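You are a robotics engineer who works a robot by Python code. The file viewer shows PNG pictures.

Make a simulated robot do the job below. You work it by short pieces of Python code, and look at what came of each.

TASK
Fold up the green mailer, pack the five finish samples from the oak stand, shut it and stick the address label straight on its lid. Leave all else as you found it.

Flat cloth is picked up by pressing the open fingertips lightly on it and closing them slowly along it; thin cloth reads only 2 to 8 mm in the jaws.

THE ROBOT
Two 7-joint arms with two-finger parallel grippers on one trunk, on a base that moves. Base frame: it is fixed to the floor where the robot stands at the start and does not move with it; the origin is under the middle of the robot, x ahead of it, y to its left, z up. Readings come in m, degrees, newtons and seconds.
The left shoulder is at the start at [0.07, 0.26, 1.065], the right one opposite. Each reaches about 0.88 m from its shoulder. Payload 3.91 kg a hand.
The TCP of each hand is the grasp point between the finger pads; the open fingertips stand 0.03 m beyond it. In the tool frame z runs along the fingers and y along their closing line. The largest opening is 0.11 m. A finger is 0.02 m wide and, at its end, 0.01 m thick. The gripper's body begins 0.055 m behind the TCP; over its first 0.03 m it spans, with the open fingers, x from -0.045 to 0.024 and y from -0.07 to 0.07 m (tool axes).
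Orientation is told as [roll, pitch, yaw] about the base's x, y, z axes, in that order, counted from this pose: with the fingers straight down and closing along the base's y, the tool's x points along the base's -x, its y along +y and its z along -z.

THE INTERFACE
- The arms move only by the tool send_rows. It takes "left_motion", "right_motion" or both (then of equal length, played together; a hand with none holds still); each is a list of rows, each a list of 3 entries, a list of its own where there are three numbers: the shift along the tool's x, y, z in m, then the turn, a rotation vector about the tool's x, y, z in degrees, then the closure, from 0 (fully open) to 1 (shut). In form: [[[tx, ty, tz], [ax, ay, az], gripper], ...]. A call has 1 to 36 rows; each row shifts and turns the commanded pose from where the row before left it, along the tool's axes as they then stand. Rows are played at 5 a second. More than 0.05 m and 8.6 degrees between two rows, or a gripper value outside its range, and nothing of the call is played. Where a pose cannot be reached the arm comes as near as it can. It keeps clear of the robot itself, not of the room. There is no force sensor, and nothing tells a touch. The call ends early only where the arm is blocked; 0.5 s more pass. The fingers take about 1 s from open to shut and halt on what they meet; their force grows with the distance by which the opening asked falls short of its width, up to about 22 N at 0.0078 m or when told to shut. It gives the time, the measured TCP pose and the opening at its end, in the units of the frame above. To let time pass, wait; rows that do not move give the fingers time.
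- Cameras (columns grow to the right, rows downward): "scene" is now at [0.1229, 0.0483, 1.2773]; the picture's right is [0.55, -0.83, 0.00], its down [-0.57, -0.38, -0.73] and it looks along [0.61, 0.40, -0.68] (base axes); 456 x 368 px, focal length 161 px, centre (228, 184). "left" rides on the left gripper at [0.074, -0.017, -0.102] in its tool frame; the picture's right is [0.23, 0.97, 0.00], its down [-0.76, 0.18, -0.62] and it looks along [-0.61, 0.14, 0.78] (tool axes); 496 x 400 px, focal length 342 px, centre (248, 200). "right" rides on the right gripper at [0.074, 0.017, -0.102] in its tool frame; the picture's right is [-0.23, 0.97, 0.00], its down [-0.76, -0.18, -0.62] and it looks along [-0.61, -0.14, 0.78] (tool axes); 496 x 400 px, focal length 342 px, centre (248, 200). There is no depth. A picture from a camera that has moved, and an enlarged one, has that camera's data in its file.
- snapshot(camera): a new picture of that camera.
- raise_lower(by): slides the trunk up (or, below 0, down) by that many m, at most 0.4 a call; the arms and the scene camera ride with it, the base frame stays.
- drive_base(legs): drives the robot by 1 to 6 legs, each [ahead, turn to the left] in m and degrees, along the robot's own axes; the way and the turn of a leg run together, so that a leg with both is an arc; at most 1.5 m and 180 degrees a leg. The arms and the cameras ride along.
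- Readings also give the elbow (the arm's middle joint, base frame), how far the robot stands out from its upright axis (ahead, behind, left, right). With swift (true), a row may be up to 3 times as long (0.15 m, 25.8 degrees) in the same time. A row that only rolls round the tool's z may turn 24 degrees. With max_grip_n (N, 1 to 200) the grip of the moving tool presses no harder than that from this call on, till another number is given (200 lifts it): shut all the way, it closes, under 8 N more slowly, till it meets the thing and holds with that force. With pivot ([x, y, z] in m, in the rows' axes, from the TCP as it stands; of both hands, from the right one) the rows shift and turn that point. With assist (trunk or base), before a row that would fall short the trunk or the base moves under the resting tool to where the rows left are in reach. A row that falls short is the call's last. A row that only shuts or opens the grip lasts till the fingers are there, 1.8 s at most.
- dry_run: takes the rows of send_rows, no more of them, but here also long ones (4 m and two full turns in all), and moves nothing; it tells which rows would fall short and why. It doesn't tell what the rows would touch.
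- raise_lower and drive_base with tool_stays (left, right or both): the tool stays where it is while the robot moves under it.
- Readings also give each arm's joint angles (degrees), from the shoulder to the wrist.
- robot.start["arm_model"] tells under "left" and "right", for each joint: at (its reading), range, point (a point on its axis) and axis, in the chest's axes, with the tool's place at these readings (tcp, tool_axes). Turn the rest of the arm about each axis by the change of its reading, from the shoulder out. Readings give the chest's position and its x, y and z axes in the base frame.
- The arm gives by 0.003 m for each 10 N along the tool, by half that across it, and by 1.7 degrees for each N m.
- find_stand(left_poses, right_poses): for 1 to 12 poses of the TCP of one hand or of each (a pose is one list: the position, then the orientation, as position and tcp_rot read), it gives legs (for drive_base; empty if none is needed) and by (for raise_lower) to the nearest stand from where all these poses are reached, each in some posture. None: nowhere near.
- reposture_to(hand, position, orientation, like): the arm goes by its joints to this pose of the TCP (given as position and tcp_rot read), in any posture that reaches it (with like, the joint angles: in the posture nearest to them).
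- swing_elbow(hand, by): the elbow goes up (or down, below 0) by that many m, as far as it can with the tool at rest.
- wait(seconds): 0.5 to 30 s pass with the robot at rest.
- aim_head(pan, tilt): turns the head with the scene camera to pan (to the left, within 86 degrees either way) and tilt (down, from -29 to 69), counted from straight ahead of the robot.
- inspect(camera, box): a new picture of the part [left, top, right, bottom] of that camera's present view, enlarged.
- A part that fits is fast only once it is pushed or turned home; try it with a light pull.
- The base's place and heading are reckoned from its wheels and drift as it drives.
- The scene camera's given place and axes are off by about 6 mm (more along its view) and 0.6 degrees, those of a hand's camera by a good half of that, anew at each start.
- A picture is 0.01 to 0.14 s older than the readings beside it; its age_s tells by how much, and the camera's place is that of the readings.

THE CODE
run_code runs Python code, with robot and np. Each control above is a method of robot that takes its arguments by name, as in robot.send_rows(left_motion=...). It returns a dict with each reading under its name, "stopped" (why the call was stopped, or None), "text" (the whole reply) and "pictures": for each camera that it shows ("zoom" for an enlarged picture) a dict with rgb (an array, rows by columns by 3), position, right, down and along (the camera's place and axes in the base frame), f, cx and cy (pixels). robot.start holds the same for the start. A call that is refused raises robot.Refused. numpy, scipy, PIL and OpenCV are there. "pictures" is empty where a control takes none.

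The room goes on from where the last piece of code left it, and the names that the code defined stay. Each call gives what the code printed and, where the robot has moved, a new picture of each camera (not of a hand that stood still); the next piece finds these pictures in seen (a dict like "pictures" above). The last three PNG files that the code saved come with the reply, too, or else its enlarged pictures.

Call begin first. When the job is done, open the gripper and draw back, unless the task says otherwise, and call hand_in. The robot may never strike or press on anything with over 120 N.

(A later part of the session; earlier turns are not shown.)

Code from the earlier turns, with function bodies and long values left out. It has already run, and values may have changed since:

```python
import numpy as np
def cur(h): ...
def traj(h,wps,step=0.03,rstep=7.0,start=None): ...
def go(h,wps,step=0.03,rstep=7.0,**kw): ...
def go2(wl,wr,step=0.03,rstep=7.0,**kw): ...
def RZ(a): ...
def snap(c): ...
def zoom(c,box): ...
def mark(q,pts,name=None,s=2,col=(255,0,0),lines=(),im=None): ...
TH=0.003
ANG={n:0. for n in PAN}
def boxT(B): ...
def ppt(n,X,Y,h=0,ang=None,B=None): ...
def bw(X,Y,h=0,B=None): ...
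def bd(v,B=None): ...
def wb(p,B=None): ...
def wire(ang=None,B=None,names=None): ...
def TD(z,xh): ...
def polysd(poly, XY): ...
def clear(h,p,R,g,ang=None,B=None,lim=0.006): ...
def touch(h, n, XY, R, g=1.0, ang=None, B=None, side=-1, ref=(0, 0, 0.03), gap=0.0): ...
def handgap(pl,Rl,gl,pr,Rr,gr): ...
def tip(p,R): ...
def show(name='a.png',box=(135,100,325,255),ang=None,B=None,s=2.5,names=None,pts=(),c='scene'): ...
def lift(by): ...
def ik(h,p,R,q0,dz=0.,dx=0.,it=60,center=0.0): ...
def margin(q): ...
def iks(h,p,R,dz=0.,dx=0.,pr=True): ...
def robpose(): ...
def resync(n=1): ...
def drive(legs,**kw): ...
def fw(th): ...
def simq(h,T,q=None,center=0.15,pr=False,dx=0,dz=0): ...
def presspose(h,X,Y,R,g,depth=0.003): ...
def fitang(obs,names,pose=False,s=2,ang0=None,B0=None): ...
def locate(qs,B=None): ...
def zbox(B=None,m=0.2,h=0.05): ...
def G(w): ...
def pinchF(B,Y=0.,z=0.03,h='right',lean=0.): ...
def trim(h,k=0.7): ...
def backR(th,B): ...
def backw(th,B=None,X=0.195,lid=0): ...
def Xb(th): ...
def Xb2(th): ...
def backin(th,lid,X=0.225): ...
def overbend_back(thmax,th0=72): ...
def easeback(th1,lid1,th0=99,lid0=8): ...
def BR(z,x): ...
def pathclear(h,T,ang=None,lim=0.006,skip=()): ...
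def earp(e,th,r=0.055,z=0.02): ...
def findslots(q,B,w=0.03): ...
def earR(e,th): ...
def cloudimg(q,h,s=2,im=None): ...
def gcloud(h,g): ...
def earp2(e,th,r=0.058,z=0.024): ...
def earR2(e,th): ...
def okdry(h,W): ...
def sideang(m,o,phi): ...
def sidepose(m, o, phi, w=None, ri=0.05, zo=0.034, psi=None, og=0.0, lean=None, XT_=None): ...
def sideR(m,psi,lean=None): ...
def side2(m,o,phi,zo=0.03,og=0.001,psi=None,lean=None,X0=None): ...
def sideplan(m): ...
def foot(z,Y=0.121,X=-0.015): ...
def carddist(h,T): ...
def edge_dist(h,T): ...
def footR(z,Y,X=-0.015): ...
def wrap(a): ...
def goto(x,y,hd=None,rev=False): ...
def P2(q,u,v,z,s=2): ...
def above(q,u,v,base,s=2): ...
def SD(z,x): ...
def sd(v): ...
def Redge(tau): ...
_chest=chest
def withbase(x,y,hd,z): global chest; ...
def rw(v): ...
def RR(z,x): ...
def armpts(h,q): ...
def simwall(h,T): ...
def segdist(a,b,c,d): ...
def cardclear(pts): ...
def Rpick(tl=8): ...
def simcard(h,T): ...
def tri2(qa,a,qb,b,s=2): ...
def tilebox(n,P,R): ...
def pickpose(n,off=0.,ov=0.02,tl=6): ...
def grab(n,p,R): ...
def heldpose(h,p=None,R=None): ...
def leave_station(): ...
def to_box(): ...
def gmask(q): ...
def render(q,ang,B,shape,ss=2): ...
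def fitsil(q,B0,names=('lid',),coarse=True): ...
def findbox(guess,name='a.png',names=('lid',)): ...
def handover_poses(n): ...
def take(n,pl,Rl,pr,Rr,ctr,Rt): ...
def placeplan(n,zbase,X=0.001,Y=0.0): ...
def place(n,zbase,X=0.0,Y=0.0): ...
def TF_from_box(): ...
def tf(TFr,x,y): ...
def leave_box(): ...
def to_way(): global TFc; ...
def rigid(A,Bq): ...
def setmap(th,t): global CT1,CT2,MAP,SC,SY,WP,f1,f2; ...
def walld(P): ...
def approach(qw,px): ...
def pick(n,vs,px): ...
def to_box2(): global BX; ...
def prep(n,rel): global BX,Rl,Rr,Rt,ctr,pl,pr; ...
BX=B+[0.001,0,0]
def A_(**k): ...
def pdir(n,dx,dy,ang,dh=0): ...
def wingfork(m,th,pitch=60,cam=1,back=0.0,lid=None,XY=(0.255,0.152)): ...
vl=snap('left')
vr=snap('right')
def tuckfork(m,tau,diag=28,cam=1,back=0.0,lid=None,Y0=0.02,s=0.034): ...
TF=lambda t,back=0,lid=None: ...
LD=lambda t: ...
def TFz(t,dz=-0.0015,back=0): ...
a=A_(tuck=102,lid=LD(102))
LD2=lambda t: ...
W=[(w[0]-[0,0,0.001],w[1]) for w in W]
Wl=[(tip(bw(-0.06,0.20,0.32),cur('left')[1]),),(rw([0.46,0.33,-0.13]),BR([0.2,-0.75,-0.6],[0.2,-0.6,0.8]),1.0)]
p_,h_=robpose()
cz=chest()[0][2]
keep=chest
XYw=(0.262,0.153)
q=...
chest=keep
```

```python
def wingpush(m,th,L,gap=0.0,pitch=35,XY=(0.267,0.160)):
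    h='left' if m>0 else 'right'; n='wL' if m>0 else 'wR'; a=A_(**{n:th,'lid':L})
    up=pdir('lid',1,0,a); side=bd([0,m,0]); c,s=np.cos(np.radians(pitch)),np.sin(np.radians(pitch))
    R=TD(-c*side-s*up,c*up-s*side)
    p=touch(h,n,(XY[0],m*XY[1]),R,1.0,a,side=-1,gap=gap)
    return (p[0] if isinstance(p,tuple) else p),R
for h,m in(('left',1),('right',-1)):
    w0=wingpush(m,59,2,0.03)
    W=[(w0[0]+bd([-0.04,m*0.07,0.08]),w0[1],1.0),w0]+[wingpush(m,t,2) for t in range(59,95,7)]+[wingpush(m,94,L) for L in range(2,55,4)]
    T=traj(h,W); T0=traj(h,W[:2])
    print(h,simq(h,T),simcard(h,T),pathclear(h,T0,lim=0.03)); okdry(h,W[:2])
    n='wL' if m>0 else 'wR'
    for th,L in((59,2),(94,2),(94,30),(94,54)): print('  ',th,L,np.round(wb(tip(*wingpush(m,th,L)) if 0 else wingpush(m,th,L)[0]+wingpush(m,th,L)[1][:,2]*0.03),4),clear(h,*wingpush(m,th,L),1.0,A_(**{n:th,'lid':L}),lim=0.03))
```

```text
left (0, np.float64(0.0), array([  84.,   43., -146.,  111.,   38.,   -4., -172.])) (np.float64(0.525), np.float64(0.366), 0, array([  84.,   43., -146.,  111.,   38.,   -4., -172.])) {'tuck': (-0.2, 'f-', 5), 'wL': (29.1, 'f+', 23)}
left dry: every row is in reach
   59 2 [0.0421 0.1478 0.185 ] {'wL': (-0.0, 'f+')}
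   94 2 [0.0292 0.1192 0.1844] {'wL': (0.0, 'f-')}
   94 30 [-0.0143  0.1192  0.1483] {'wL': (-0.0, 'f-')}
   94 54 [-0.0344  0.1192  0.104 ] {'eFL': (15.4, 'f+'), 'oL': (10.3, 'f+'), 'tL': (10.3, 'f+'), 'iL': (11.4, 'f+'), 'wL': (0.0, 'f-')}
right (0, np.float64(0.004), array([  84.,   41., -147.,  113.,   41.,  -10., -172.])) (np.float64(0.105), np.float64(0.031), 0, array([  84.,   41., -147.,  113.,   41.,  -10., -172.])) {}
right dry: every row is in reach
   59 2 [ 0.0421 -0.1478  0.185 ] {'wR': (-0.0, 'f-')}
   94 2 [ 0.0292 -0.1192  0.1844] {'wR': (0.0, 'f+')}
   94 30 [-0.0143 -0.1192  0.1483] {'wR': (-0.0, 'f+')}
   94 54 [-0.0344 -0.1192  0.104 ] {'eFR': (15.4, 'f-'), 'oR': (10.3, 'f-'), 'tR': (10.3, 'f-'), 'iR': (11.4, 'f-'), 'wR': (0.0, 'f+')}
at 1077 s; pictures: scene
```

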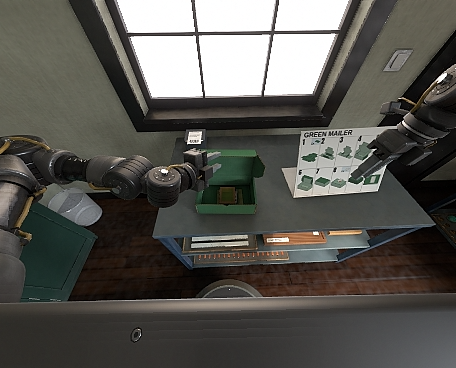

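```python
def wingpush(m,th,L,gap=0.0,pitch=40,XY=(0.267,0.160),roll=90,yaw=0):
    h='left' if m>0 else 'right'; n='wL' if m>0 else 'wR'; a=A_(**{n:th,'lid':L})
    up=pdir('lid',1,0,a); side=bd([0,m,0]); fw_=pdir('lid',0,0,a,1); c,s=np.cos(np.radians(pitch)),np.sin(np.radians(pitch))
    sd_=np.cos(np.radians(yaw))*side+np.sin(np.radians(yaw))*fw_; f2=np.cos(np.radians(yaw))*fw_-np.sin(np.radians(yaw))*side
    z=-c*sd_-s*up; xu=c*up-s*sd_; R=TD(z,np.cos(np.radians(roll))*xu+np.sin(np.radians(roll))*f2)
    p=touch(h,n,(XY[0],m*XY[1]),R,1.0,a,side=-1,gap=gap)
    return (p[0] if isinstance(p,tuple) else p),R
for roll in(90,-90,180):
  for pitch in(35,45):
    for h,m in(('right',-1),):
        P=[wingpush(m,59,2,0.03,pitch,roll=roll)]+[wingpush(m,t,2,0,pitch,roll=roll) for t in range(59,95,12)]+[wingpush(m,94,L,0,pitch,roll=roll) for L in range(2,55,6)]
        q=np.array([100,35,-110,85,-40,30,{90:-30,-90:150,180:60}[roll]],float); out=[]
        for i,pR in enumerate(P):
            q,e,pts=ik(h,*pR,q,it=40 if i==0 else 15,center=0.15)
            if i in(0,4,8,len(P)-1): out.append((q.round().astype(int).tolist(),round(e,3),round(cardclear(pts),2)))
        print(roll,pitch,out)
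```

```text
90 35 [([97, 32, -147, 70, 33, 53, -172], np.float64(0.048), np.float64(0.06)), ([104, 29, -147, 85, 22, 39, -172], np.float64(0.055), np.float64(0.11)), ([117, 19, -147, 123, -7, -25, -172], np.float64(0.124), np.float64(0.27)), ([87, 5, -147, 130, -84, -113, -119], np.float64(0.093), np.float64(0.28))]
90 45 [([105, 30, -147, 77, 15, 48, -172], np.float64(0.065), np.float64(0.08)), ([113, 25, -147, 97, 3, 25, -172], np.float64(0.054), np.float64(0.16)), ([118, 16, -147, 125, -12, -29, -172], np.float64(0.096), np.float64(0.28)), ([89, 4, -147, 131, -84, -105, -120], np.float64(0.068), np.float64(0.29))]
-90 35 [([92, 45, -112, 87, -22, 37, -31], np.float64(0.0), np.float64(0.1)), ([84, 44, -99, 95, -30, 25, -30], np.float64(0.0), np.float64(0.14)), ([72, 52, -94, 112, -20, 2, -53], np.float64(0.0), np.float64(0.21)), ([53, 54, -91, 115, 0, -8, -88], np.float64(0.0), np.float64(0.28))]
-90 45 [([96, 42, -113, 89, -32, 31, -30], np.float64(0.0), np.float64(0.11)), ([89, 41, -100, 96, -40, 20, -28], np.float64(0.0), np.float64(0.15)), ([76, 50, -94, 117, -29, -10, -46], np.float64(0.0), np.float64(0.23)), ([53, 53, -90, 122, -1, -25, -87], np.float64(0.0), np.float64(0.29))]
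180 35 [([84, 46, -97, 86, -36, 34, 53], np.float64(0.0), np.float64(0.1)), ([79, 44, -90, 94, -37, 24, 57], np.float64(0.0), np.float64(0.14)), ([68, 52, -88, 112, -24, 2, 36], np.float64(0.0), np.float64(0.21)), ([50, 54, -86, 115, -2, -8, 2], np.float64(0.0), np.float64(0.28))]
180 45 [([89, 43, -99, 88, -44, 28, 54], np.float64(0.0), np.float64(0.11)), ([85, 41, -92, 96, -45, 18, 60], np.float64(0.0), np.float64(0.15)), ([73, 50, -89, 116, -32, -10, 43], np.float64(0.0), np.float64(0.23)), ([50, 53, -86, 122, -3, -25, 2], np.float64(0.0), np.float64(0.29))]
at 1077 s; pictures: none, as the robot has not moved
```

```python
WPs=lambda m,th,L,gap=0.0: wingpush(m,th,L,gap,43,(0.267,0.160),180,8)
PL={}
for h,m in(('left',1),('right',-1)):
    w0=WPs(m,59,2,0.03)
    W=[(w0[0]+bd([-0.06,m*0.04,0.07]),w0[1],1.0),w0]
    if m>0: R_=BR([0.6,-0.6,-0.5],[0.3,0.8,-0.5]); W=[(tip(bw(-0.035,0.11,0.30),R_),R_)]+W
    T0=traj(h,W); T=traj(h,W+[WPs(m,t,2) for t in range(59,95,7)]+[WPs(m,94,L) for L in range(2,55,4)]); PL[h]=W
    print(h,simq(h,T),simcard(h,T),pathclear(h,T0,lim=0.03),okdry(h,W))
    n='wL' if m>0 else 'wR'
    for th,L in((59,2),(94,54)): print('  ',th,L,clear(h,*WPs(m,th,L),1.0,A_(**{n:th,'lid':L}),lim=0.03))
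```

```text
left dry: every row is in reach
left (5, np.float64(0.0), array([ 46.,  54., -90., 117.,  11., -14.,  -4.])) (np.float64(0.536), np.float64(0.381), 5, array([  57.,   53., -106.,  117.,   20.,  -14.,   -2.])) {'tuck': (27.4, 'f-', 0), 'wL': (29.1, 'f-', 13)} True
   59 2 {'wL': (0.0, 'f-')}
   94 54 {'F': (28.9, 'f-'), 'eFL': (15.2, 'f-'), 'oL': (10.1, 'f-'), 'tL': (10.1, 'f-'), 'iL': (11.5, 'f-'), 'wL': (0.0, 'f-')}
right dry: every row is in reach
right (9, np.float64(0.0), array([ 42.,  52., -88., 119.,  13., -19.,  -7.])) (np.float64(0.126), np.float64(0.05), 9, array([  51.,   52., -100.,  119.,   20.,  -20.,   -5.])) {} True
   59 2 {'wR': (0.0, 'f+')}
   94 54 {'F': (28.9, 'f+'), 'eFR': (15.2, 'f+'), 'oR': (10.1, 'f+'), 'tR': (10.1, 'f+'), 'iR': (11.5, 'f+'), 'wR': (-0.0, 'f+')}
at 1077 s; pictures: scene
```

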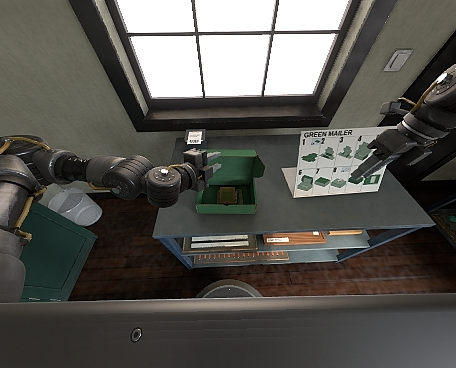

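```python
for h in('left','right'): go(h,PL[h][:-1],step=0.025)
a,B,q=findbox(BX,names=('lid','tuck','wL','wR')); print(B-BX)
```

```text
left err mm [-2.2  1.3 -1.6] deg [ 0.  -0.1 -0.2] w 0.0 q [108.3, 55.9, -116.7, 105.4, -31.8, 28.8, 67.6]
right err mm [ 1.2  1.6 -0.7] deg [ 0.1  0.2 -0.2] w 0.0 q [100.7, 58.1, -104.0, 109.4, -38.5, 22.5, 70.3]
fit [ 0.3175  0.0968 14.1573] {'lid': np.float64(2.5200464869296497), 'tuck': np.float64(64.6282472512011), 'wL': np.float64(61.916061892264274), 'wR': np.float64(63.24006659044692)} mismatch 0.158
[ 0.0006 -0.0022 -0.1313]
at 1083 s; pictures: scene, right, left, a.png
```

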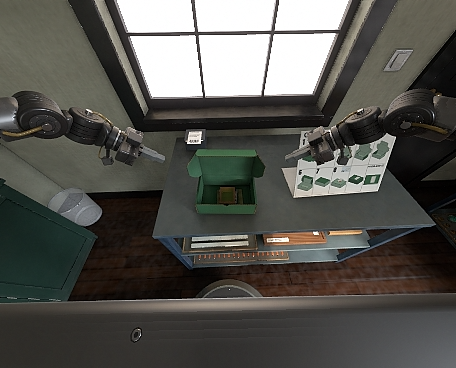

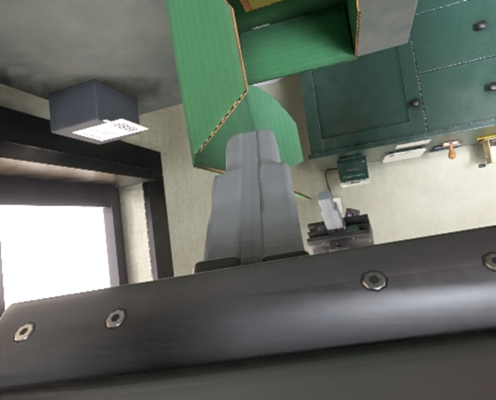

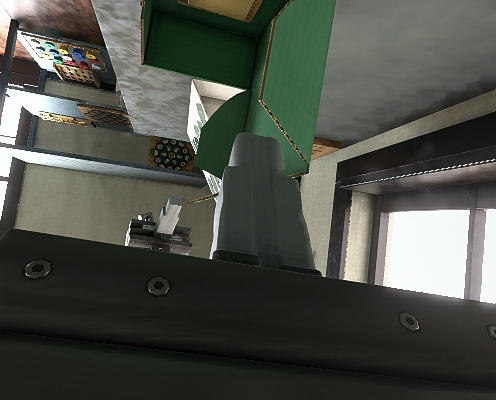

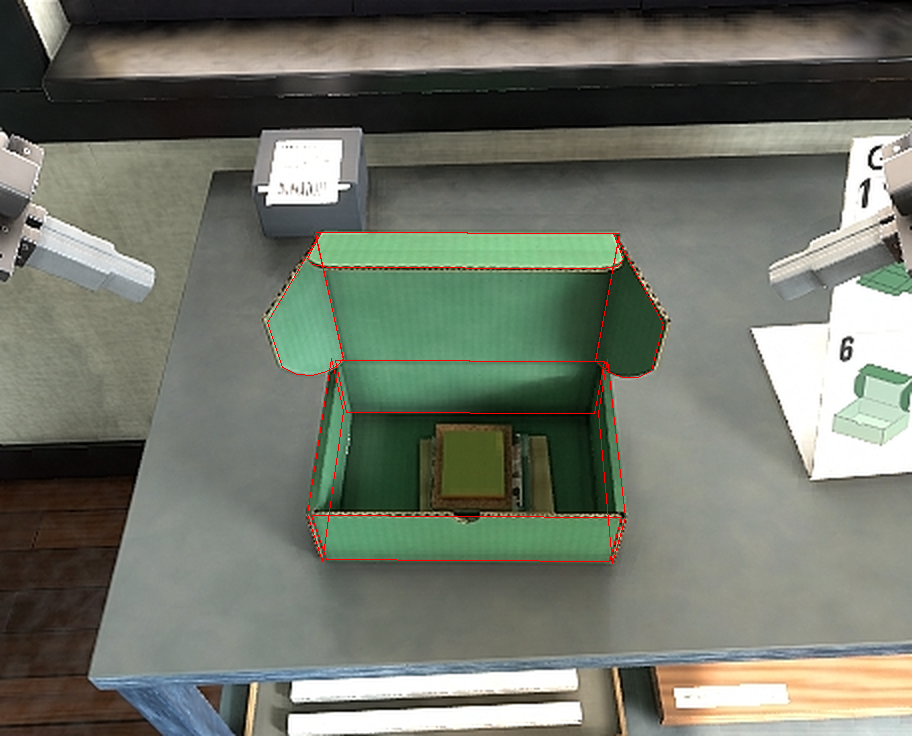

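```python
BX=B+[0.001,0,0]; ANG.update(lid=1.8,tuck=65.,wL=60.,wR=61.)
go2([WPs(1,60,2,0.03),WPs(1,60,2,0.012)],[WPs(-1,60,2,0.03),WPs(-1,60,2,0.012)],step=0.02)
print(trim('left'),trim('right'))
ths=[60,65,70,75,80,85,90,94]
go2([WPs(1,60,2,0.005)]+[WPs(1,t,2+(t-60)*0.06) for t in ths],[WPs(-1,60,2,0.005)]+[WPs(-1,t,2+(t-60)*0.06) for t in ths])
def look(a,nm=('F','lid','wL','wR','tuck','oL','oR')):
    global vl,vr,q
    vl=snap('left'); vr=snap('right'); mark(vl,[],'a.png',2,lines=wire(a,names=nm)); mark(vr,[],'c.png',2,lines=wire(a,names=nm))
    q=zoom('scene',[170,130,280,220]); mark(q,[],'b.png',2,lines=wire(a,names=nm))
look(A_(wL=94,wR=94,lid=4))
```

```text
left err mm [-0.7  0.1 -1.2] deg [ 0.4  0.  -0.1] w 0.0 q [97.1, 43.2, -116.0, 93.6, -24.9, 25.2, 66.9]
right err mm [ 0.2  0.6 -0.2] deg [0.1 0.1 0.1] w 0.0 q [91.6, 46.2, -105.6, 97.0, -31.7, 19.5, 66.8]
[-1.2 -0.5 -1.3] [ 0.2  0.4 -0.2]
left err mm [ 1.   2.  -0.1] deg [-0.2 -0.2  0.2] w 0.0 q [98.1, 42.4, -116.2, 101.5, -22.1, 16.9, 70.6]
right err mm [ 0.9 -0.5 -0.3] deg [-0.1 -0.1 -0.2] w 0.0 q [93.1, 44.9, -107.1, 105.2, -28.8, 10.8, 71.4]
at 1087 s; pictures: scene, right, left, a.png, c.png, b.png
```

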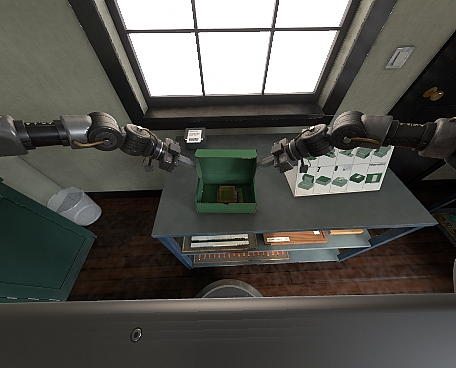

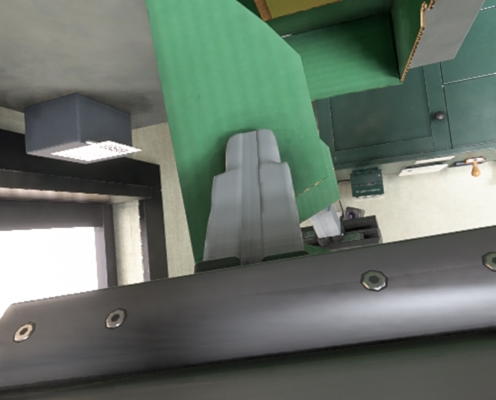

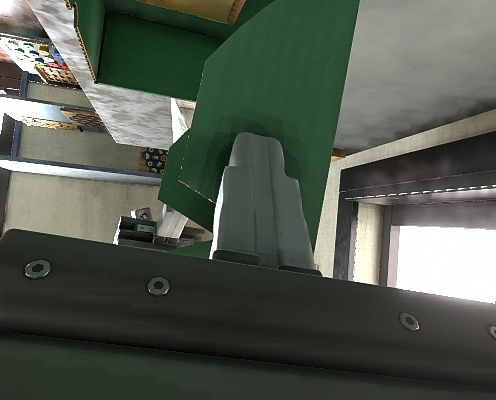

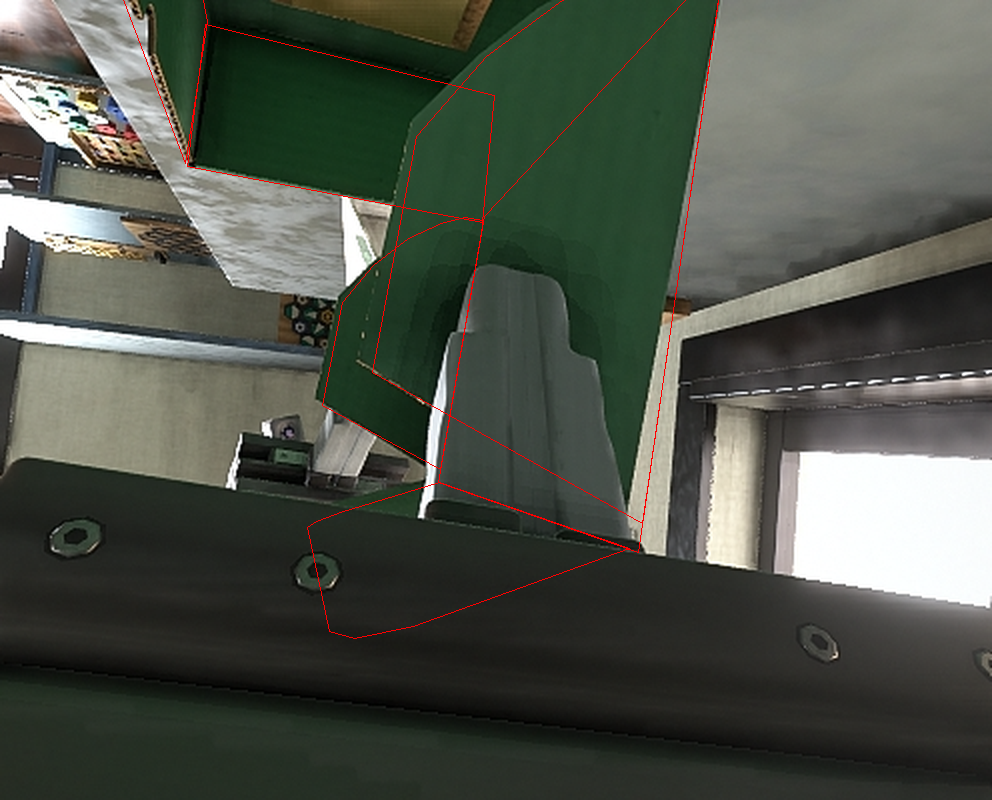

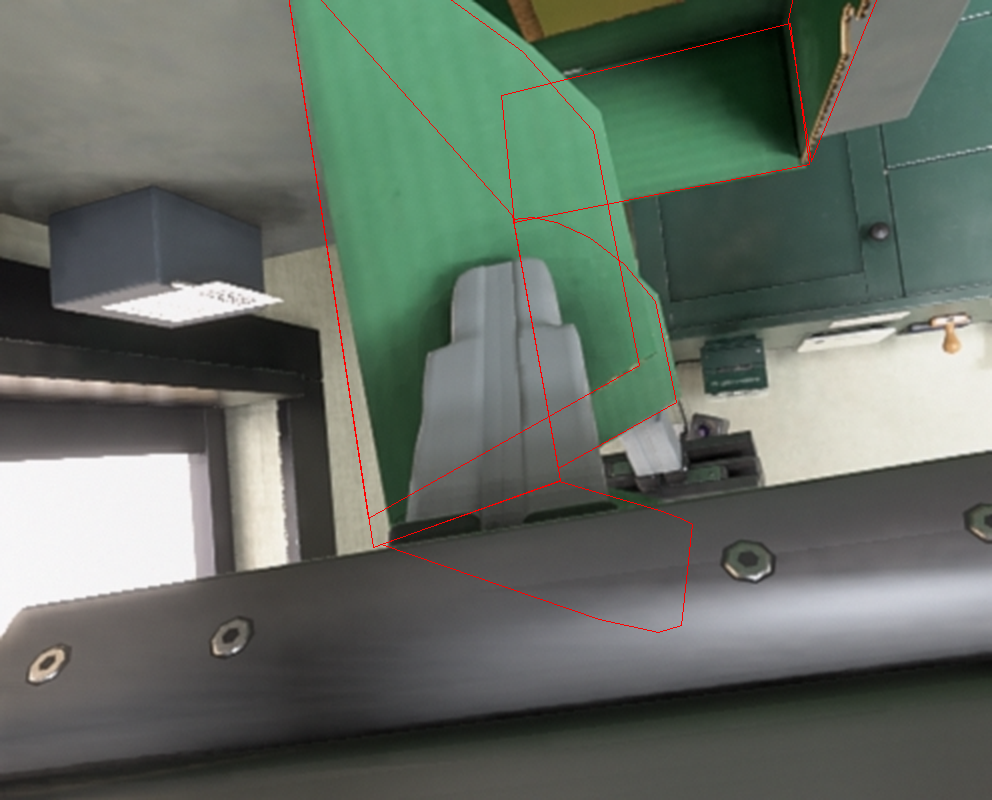

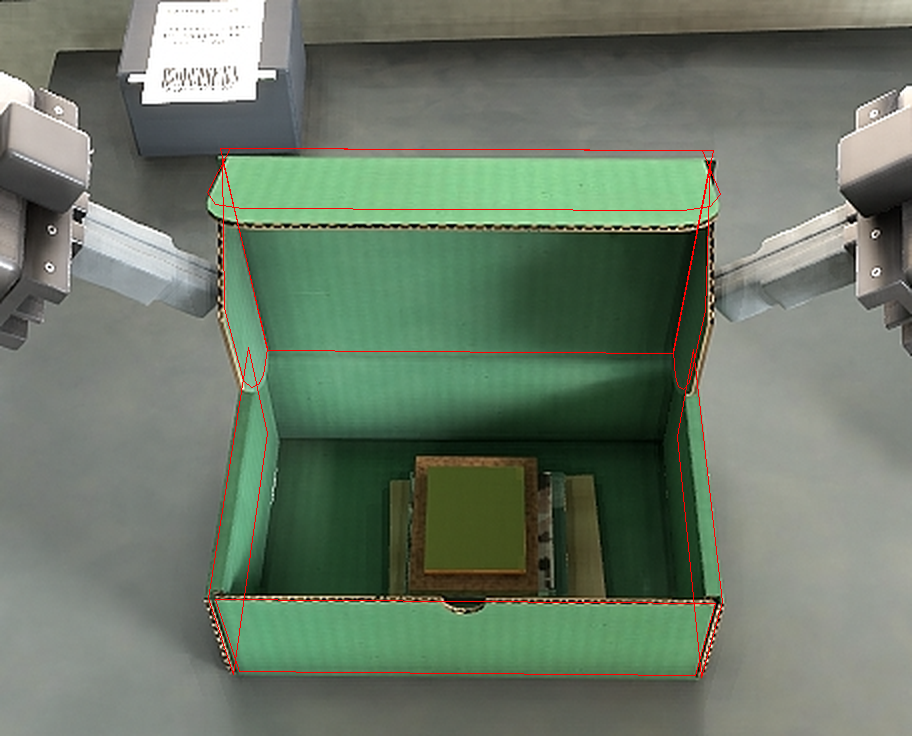

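```python
TL,TR_=97,97.5
Ls=[4,8,12,16,20,24,28]
go2([WPs(1,TL,L) for L in Ls],[WPs(-1,TR_,L) for L in Ls])
look(A_(wL=93,wR=93,lid=29))
```

```text
left err mm [ 2.2  1.1 -2. ] deg [-0.1  0.2 -0.1] w 0.0 q [88.0, 49.9, -117.9, 117.3, -6.1, -9.9, 45.1]
right err mm [1.3 1.6 1.6] deg [ 0.2 -0.3 -0. ] w 0.0 q [80.7, 51.4, -107.6, 120.6, -11.3, -16.6, 44.9]
at 1089 s; pictures: scene, right, left, a.png, c.png, b.png
```

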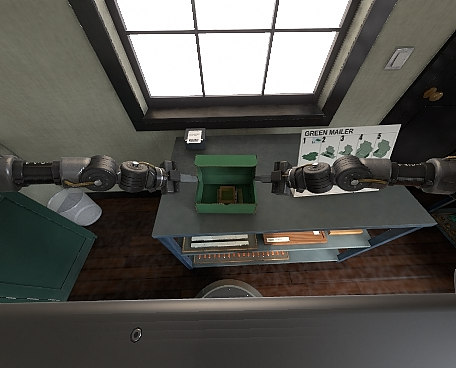

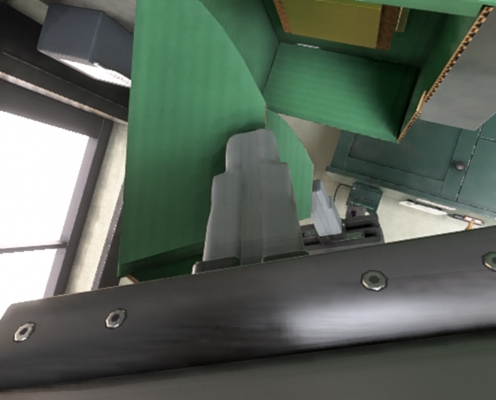

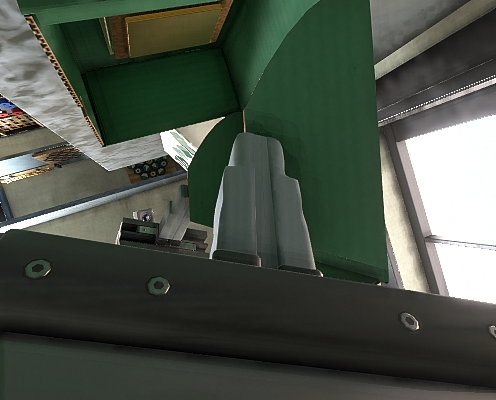

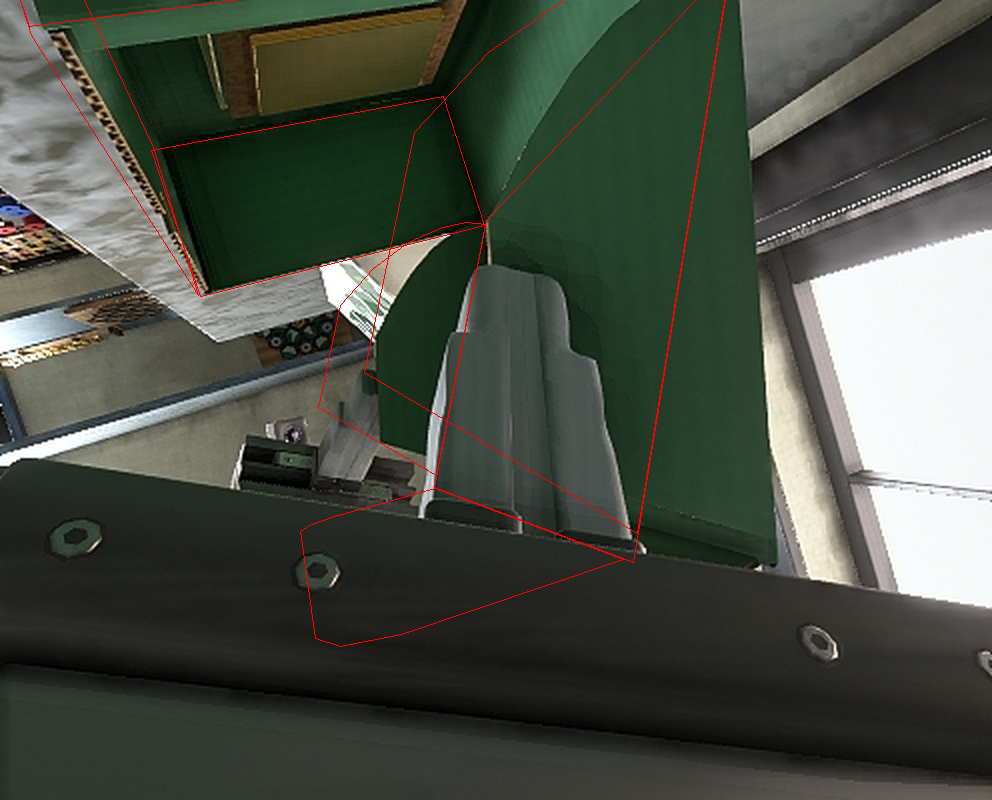

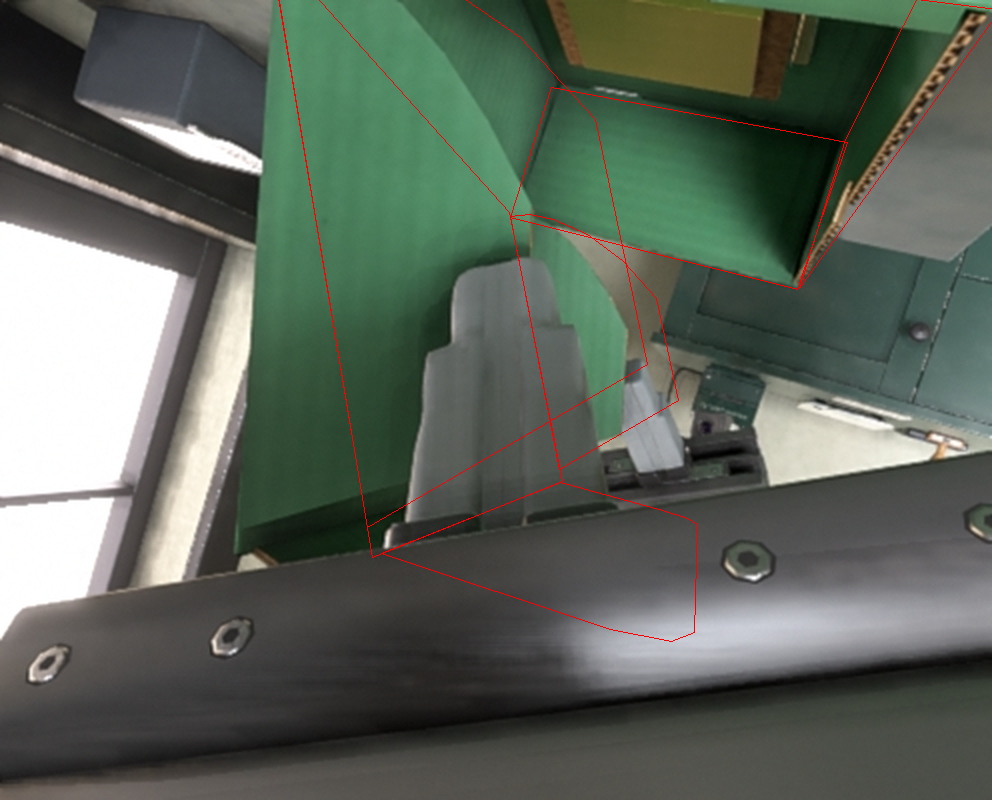

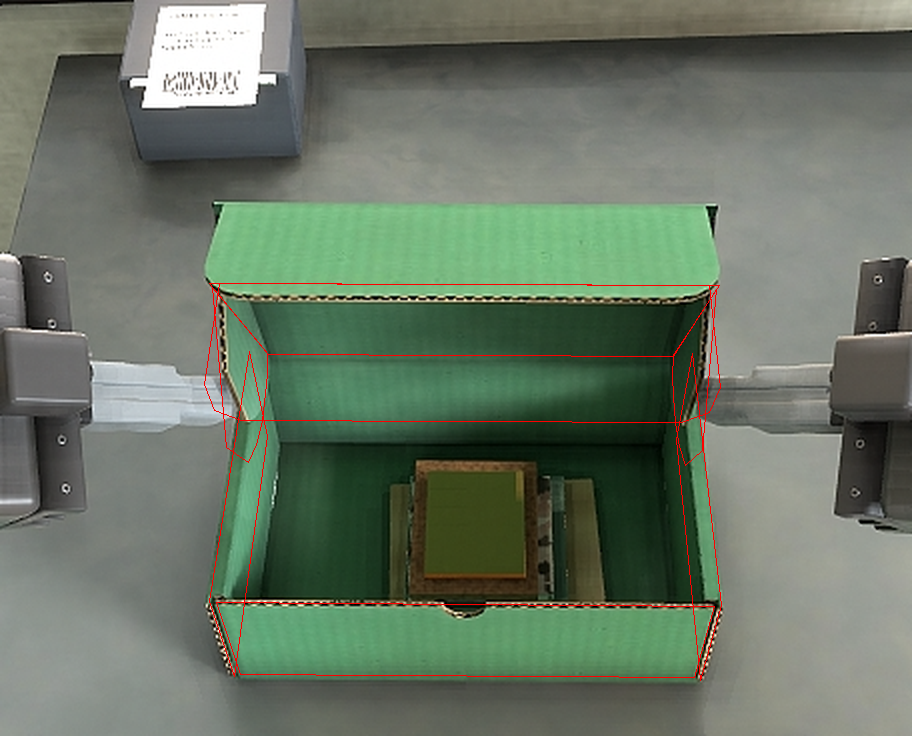

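```python
print(wb(cur('left')[0]+cur('left')[1][:,2]*0.03))
def rel_(m): return [WPs(m,97,L) for L in(24,20,16,12)]+[wingpush(m,t,2,0,43,(0.258,0.173),180,8) for t in(88,80,72,64)]+[wingpush(m,58,2,0.012,43,(0.258,0.173),180,8),wingpush(m,58,2,0.04,43,(0.262,0.173),180,8)]
go2(rel_(1),rel_(-1))
a,B,q=findbox(BX,names=('lid','tuck','wL','wR')); print(B-BX)
```

```text
[-0.0121  0.1174  0.1514]
left err mm [ 0.7  2.1 -1.8] deg [-0.1 -0.  -0.4] w 0.0 q [96.9, 45.0, -117.8, 89.4, -24.3, 30.4, 63.2]
right err mm [ 1.2  0.9 -1.5] deg [-0.2 -0.1 -0. ] w 0.0 q [90.9, 48.6, -105.9, 94.4, -32.5, 22.7, 62.8]
fit [ 0.317   0.0966 14.2459] {'lid': np.float64(-0.006262785556216288), 'tuck': np.float64(60.91555248098183), 'wL': np.float64(72.33286751965241), 'wR': np.float64(73.00746532302897)} mismatch 0.155
[-0.0015 -0.0002  0.0886]
at 1092 s; pictures: scene, right, left, a.png
```

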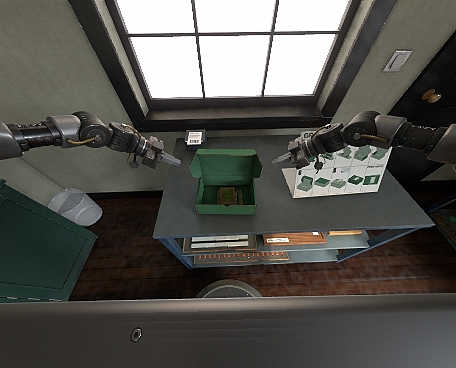

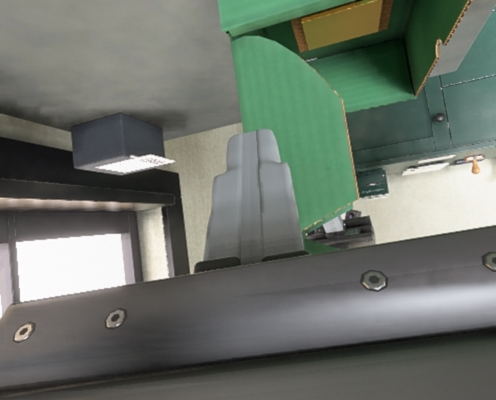

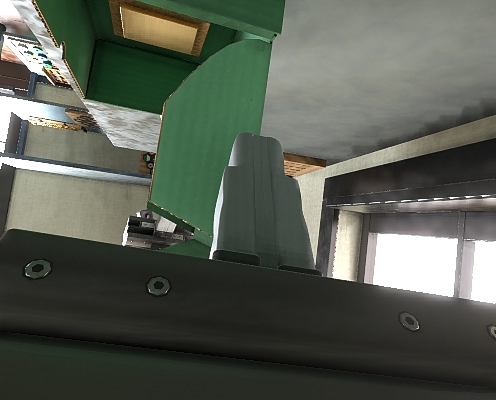

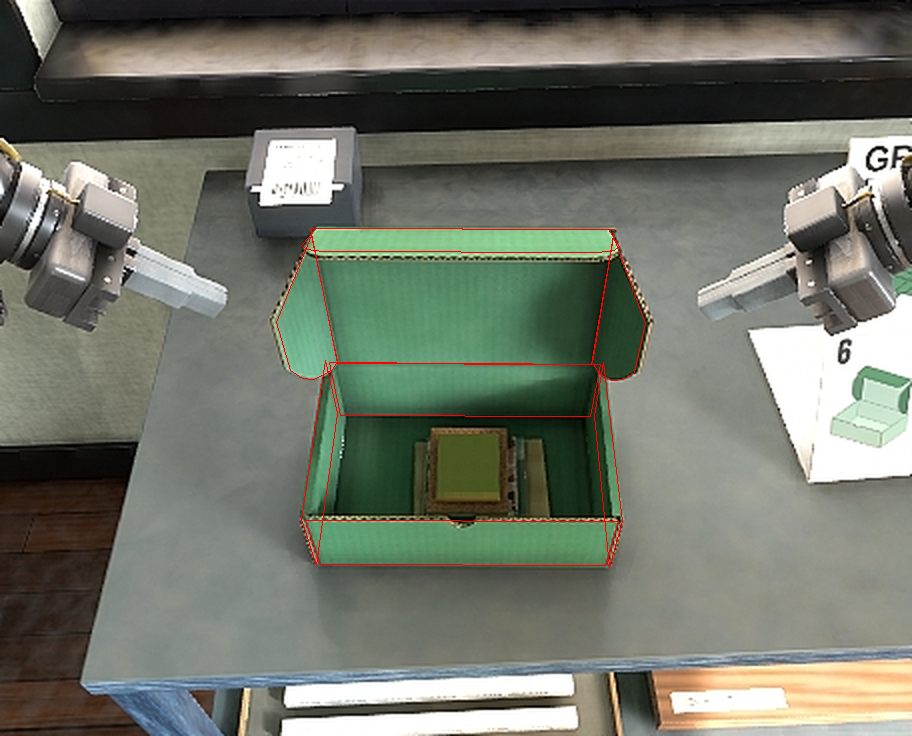

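```python
BX=B+[0.0012,0,0]; ANG.update(lid=0.5,tuck=64.,wL=71.,wR=72.)
def nut(m,th,L,w=0.05,psi=18,pitch=45,u0=0.110,gr=0.0,out=0.0):
    h='left' if m>0 else 'right'; n='wL' if m>0 else 'wR'; a=A_(**{n:th,'lid':L})
    u=pdir('lid',1,0,a); y=bd([0,m,0]); nn=pdir('lid',0,0,a,1); O=ppt('lid',0.1595,m*0.1145,0,a); wn=-pdir(n,0,0,a,1)
    cs,sn=np.cos(np.radians(psi)),np.sin(np.radians(psi)); z0=-cs*y+sn*nn; c,s=np.cos(np.radians(pitch)),np.sin(np.radians(pitch))
    R=TD(c*z0-s*u,-c*u-s*z0); X,lab=gcloud(h,G(w)); lab=np.array(lab)
    rear,front=('f+','f-') if R[:,1]@nn<0 else ('f-','f+')
    p=tip(O+u*u0+nn*w/2,R)
    for _ in range(4):
        P=X[lab==rear]@R.T+p-O; p=p+nn*(-(TH/2+gr)-(P@nn).max())
        P=X[lab==front]@R.T+p-O; P=P[np.linalg.norm(P-np.outer(P@u,u)-np.outer(P@wn,wn),axis=1)<0.0703]
        p=p+y*(TH/2-(P@wn).min())/(wn@y)
    return p+y*out,R,G(w)
def tips(h,p,R,g,a,m):
    w=(1-g)*0.11; O=ppt('lid',0.1595,m*0.1145,0,a); u=pdir('lid',1,0,a); y=bd([0,m,0]); nn=pdir('lid',0,0,a,1)
    return [np.round([(P-O)@u,(P-O)@nn,(P-O)@y],4).tolist() for P in(p+R@[-0.01,s*w/2,0.03] for s in(1,-1))]
PL={}
for h,m in(('left',1),('right',-1)):
    n='wL' if m>0 else 'wR'
    W=[nut(m,72,0.5,gr=0.006,out=0.02),nut(m,72,0.5,gr=0.005,out=0.004)]; PL[h]=W
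    T0=traj(h,W); T=traj(h,W+[nut(m,t,0.5,gr=0.004) for t in range(72,97,8)]+[nut(m,96,L) for L in range(2,55,4)])
    print(h,simq(h,T),simcard(h,T),pathclear(h,T0,lim=0.02),okdry(h,W))
    for th,L in((72,0.5),(96,2),(96,54)): a=A_(**{n:th,'lid':L}); print('  ',th,L,clear(h,*nut(m,th,L),a,lim=0.03),tips(h,*nut(m,th,L),a,m))
```

```text
left dry: every row is in reach
left (25, np.float64(0.0), array([ 70.,  50., -96., 119., -19., -19.,   3.])) (np.float64(0.527), np.float64(0.401), 22, array([  81.,   48., -114.,  119.,   -8.,  -19.,    6.])) {'lid': (5.9, 'f+', 4), 'wL': (2.9, 'f-', 4)} True
   72 0.5 {'lid': (0.4, 'f+'), 'tuck': (23.5, 'f+'), 'wL': (-0.0, 'f-')} [[0.1171, -0.0017, 0.001], [0.1171, 0.0458, 0.0165]]
   96 2 {'lid': (-0.0, 'f+'), 'tuck': (13.3, 'f+'), 'wL': (-0.0, 'f-')} [[0.1171, -0.0017, -0.0187], [0.1171, 0.0458, -0.0032]]
   96 54 {'eFL': (22.1, 'f-'), 'oL': (16.8, 'f-'), 'tL': (16.8, 'f-'), 'iL': (18.3, 'f-'), 'lid': (-0.0, 'f+'), 'tuck': (13.3, 'f+'), 'wL': (-0.0, 'f-')} [[0.1171, -0.0017, -0.0187], [0.1171, 0.0458, -0.0032]]
right dry: every row is in reach
right (23, np.float64(0.0), array([ 67.,  50., -94., 121., -19., -25.,   5.])) (np.float64(0.085), np.float64(0.02), 23, array([  75.,   49., -106.,  121.,  -12.,  -25.,    6.])) {'lid': (5.9, 'f-', 4), 'wR': (3.8, 'f+', 4)} True
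   72 0.5 {'lid': (0.4, 'f-'), 'tuck': (23.5, 'f-'), 'wR': (0.0, 'f+')} [[0.1171, 0.0458, 0.0165], [0.1171, -0.0017, 0.001]]
   96 2 {'lid': (-0.0, 'f-'), 'tuck': (13.3, 'f-'), 'wR': (0.0, 'f+')} [[0.1171, 0.0458, -0.0032], [0.1171, -0.0017, -0.0187]]
   96 54 {'eFR': (22.1, 'f+'), 'oR': (16.8, 'f+'), 'tR': (16.8, 'f+'), 'iR': (18.3, 'f+'), 'lid': (-0.0, 'f-'), 'tuck': (13.3, 'f-'), 'wR': (-0.0, 'f+')} [[0.1171, 0.0458, -0.0032], [0.1171, -0.0017, -0.0187]]
at 1092 s; pictures: scene
```

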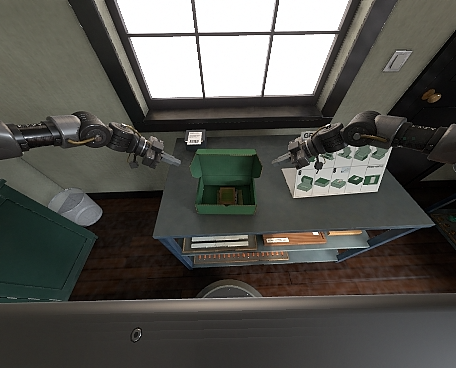

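```python
def P1(m): return [nut(m,t,0.5,psi=3+(t-72)*0.45,pitch=52,gr=0.005) for t in(72,77,82,87,92,96.5)]
def P2_(m,Ls): return [nut(m,96.5,L,psi=min(19,14+L*0.6),pitch=max(45,52-L*0.4),gr=max(0,0.005-L*0.001)) for L in Ls]
for h,m in(('left',1),('right',-1)):
    W=[nut(m,72,0.5,psi=3,pitch=52,gr=0.005,out=0.012)]; PL[h]=W
    T0=traj(h,W); T=traj(h,W+P1(m)+P2_(m,range(2,55,4)))
    print(h,simq(h,T),simcard(h,T),simcard(h,T0),pathclear(h,T0,lim=0.02),okdry(h,W+P1(m)+P2_(m,range(2,55,4))))
    n='wL' if m>0 else 'wR'
    for t,w_ in zip((72,77,82,87,92,96.5),P1(m)): a=A_(**{n:t,'lid':0.5}); print('   ',t,clear(h,*w_,a,lim=0.02),tips(h,*w_,a,m))
```

```text
left dry: every row is in reach
left (25, np.float64(0.0), array([ 70.,  50., -97., 119., -20., -19.,   4.])) (np.float64(0.52), np.float64(0.401), 25, array([  82.,   48., -114.,  119.,   -9.,  -19.,    6.])) (np.float64(0.564), np.float64(0.448), 27, array([ 102.,   33., -120.,   83.,  -34.,   36.,   60.])) {'wL': (10.4, 'f-', 2)} True
    72 {'lid': (15.5, 'f+'), 'wL': (-0.0, 'f-')} [[0.1162, -0.0067, 0.0156], [0.1162, 0.0432, 0.0183]]
    77 {'lid': (9.0, 'f+'), 'wL': (-0.0, 'f-')} [[0.1162, -0.0067, 0.0083], [0.1162, 0.043, 0.0128]]
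    82 {'lid': (5.1, 'f+'), 'wL': (-0.0, 'f-')} [[0.1162, -0.0067, 0.0011], [0.1162, 0.0428, 0.0076]]
    87 {'lid': (5.0, 'f+'), 'tuck': (18.9, 'f+'), 'wL': (0.0, 'f-')} [[0.1162, -0.0067, -0.0047], [0.1162, 0.0425, 0.0038]]
    92 {'lid': (5.0, 'f+'), 'tuck': (15.6, 'f+'), 'wL': (-0.0, 'f-')} [[0.1162, -0.0067, -0.0103], [0.1162, 0.0422, 0.0001]]
    96.5 {'lid': (5.0, 'f+'), 'tuck': (13.3, 'f+'), 'wL': (-0.0, 'f-')} [[0.1162, -0.0067, -0.0153], [0.1162, 0.0418, -0.0032]]
right dry: every row is in reach
right (23, np.float64(0.0), array([ 68.,  50., -95., 121., -20., -25.,   5.])) (np.float64(0.118), np.float64(0.049), 23, array([  76.,   49., -107.,  121.,  -13.,  -25.,    7.])) (np.float64(0.118), np.float64(0.049), 38, array([  97.,   36., -109.,   86.,  -43.,   29.,   58.])) {'wR': (11.4, 'f+', 2)} True
    72 {'lid': (15.5, 'f-'), 'wR': (0.0, 'f+')} [[0.1162, 0.0432, 0.0183], [0.1162, -0.0067, 0.0156]]
    77 {'lid': (9.0, 'f-'), 'wR': (-0.0, 'f+')} [[0.1162, 0.043, 0.0128], [0.1162, -0.0067, 0.0083]]
    82 {'lid': (5.1, 'f-'), 'wR': (-0.0, 'f+')} [[0.1162, 0.0428, 0.0076], [0.1162, -0.0067, 0.0011]]
    87 {'lid': (5.0, 'f-'), 'tuck': (18.9, 'f-'), 'wR': (0.0, 'f+')} [[0.1162, 0.0425, 0.0038], [0.1162, -0.0067, -0.0047]]
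    92 {'lid': (5.0, 'f-'), 'tuck': (15.6, 'f-'), 'wR': (-0.0, 'f+')} [[0.1162, 0.0422, 0.0001], [0.1162, -0.0067, -0.0103]]
    96.5 {'lid': (5.0, 'f-'), 'tuck': (13.3, 'f-'), 'wR': (-0.0, 'f+')} [[0.1162, 0.0418, -0.0032], [0.1162, -0.0067, -0.0153]]
at 1092 s; pictures: scene
```

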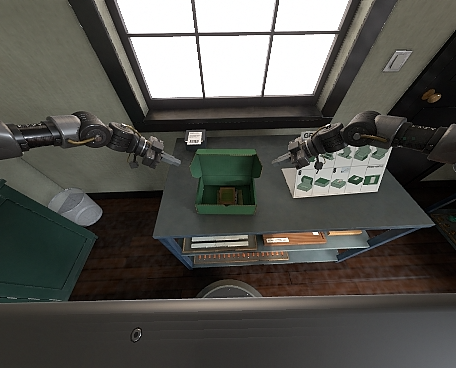

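```python
go2(PL['left'],PL['right'],step=0.015); go2([(None,None,None,2)],[(None,None,None,2)],quiet=True)
print(trim('left'),trim('right'))
go2(P1(1)+P2_(1,[2,5]),P1(-1)+P2_(-1,[2,5]))
look(A_(wL=94,wR=94,lid=5))
```

```text
left err mm [ 0.   1.  -0.8] deg [-0.2  0.1 -0.3] w 0.0502 q [101.1, 32.4, -121.5, 82.3, -32.4, 35.8, 59.3]
right err mm [ 0.2  0.8 -0.9] deg [ 0.2 -0.1  0. ] w 0.0496 q [96.0, 35.9, -109.6, 85.4, -42.1, 28.9, 57.7]
[ 0.5  1.5 -0.4] [ 0.7  1.3 -0.7]
left err mm [-0.5  0.4  0.7] deg [ 0.1 -0.   0.2] w 0.0506 q [101.0, 26.6, -122.7, 80.1, -31.1, 39.9, 49.3]
right err mm [-0.2 -0.1 -0.2] deg [-0.2 -0.1  0.3] w 0.0497 q [96.4, 29.8, -111.5, 82.3, -41.7, 33.7, 46.5]
at 1096 s; pictures: scene, right, left, a.png, c.png, b.png
```

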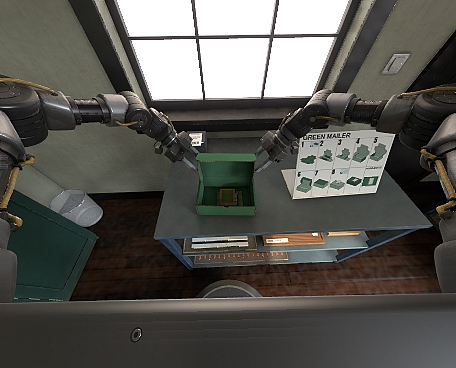

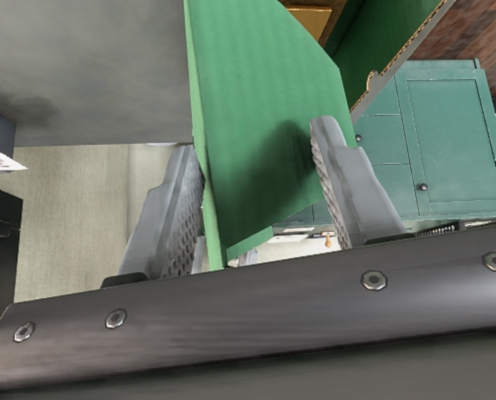

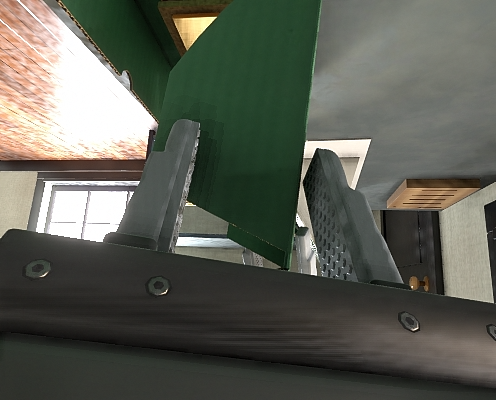

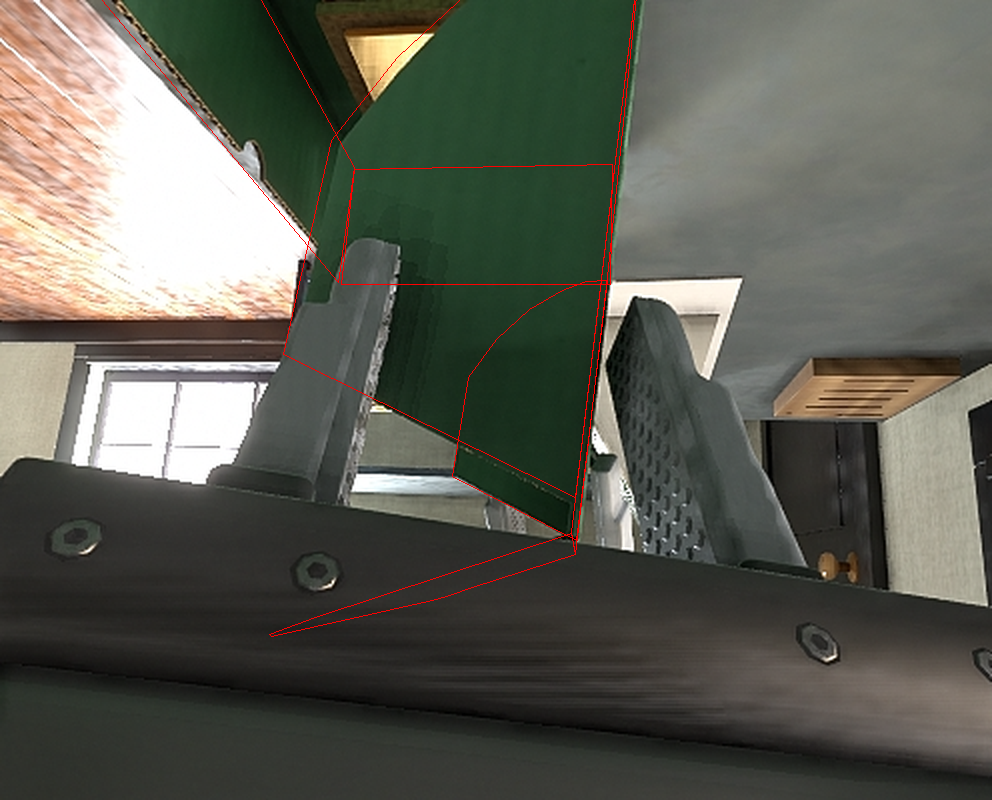

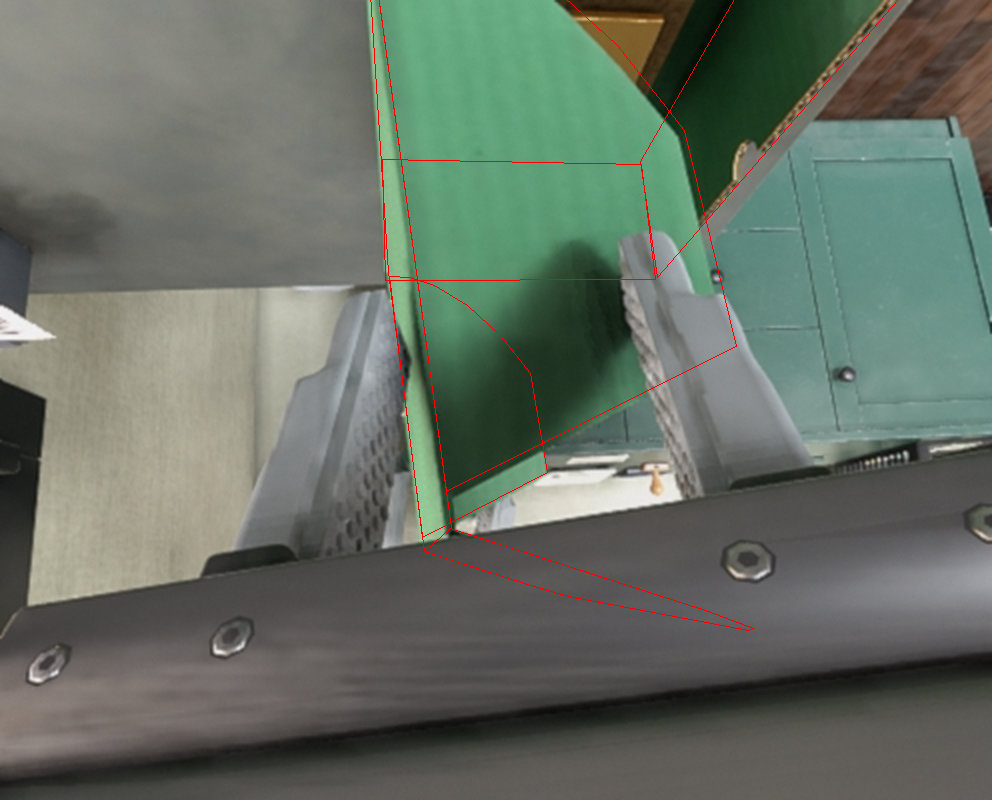

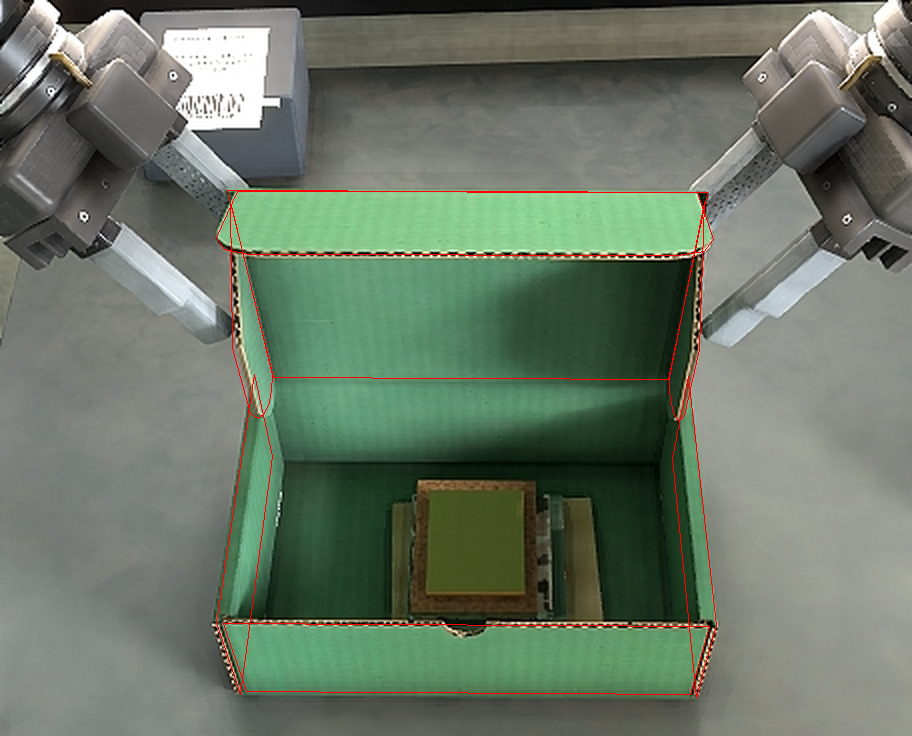

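```python
Ls=[9,13,17,21,25,30]
go2(P2_(1,Ls),P2_(-1,Ls))
look(A_(wL=94,wR=94,lid=30))
```

```text
left err mm [-1.2  0.3  1.4] deg [ 0.2 -0.1 -0.1] w 0.0508 q [98.2, 39.0, -122.0, 105.0, -20.0, 9.0, 34.9]
right err mm [0.3 0.5 1.9] deg [-0.1 -0.3  0. ] w 0.05 q [91.3, 42.0, -109.9, 107.4, -29.1, 3.6, 34.7]
at 1098 s; pictures: scene, right, left, a.png, c.png, b.png
```

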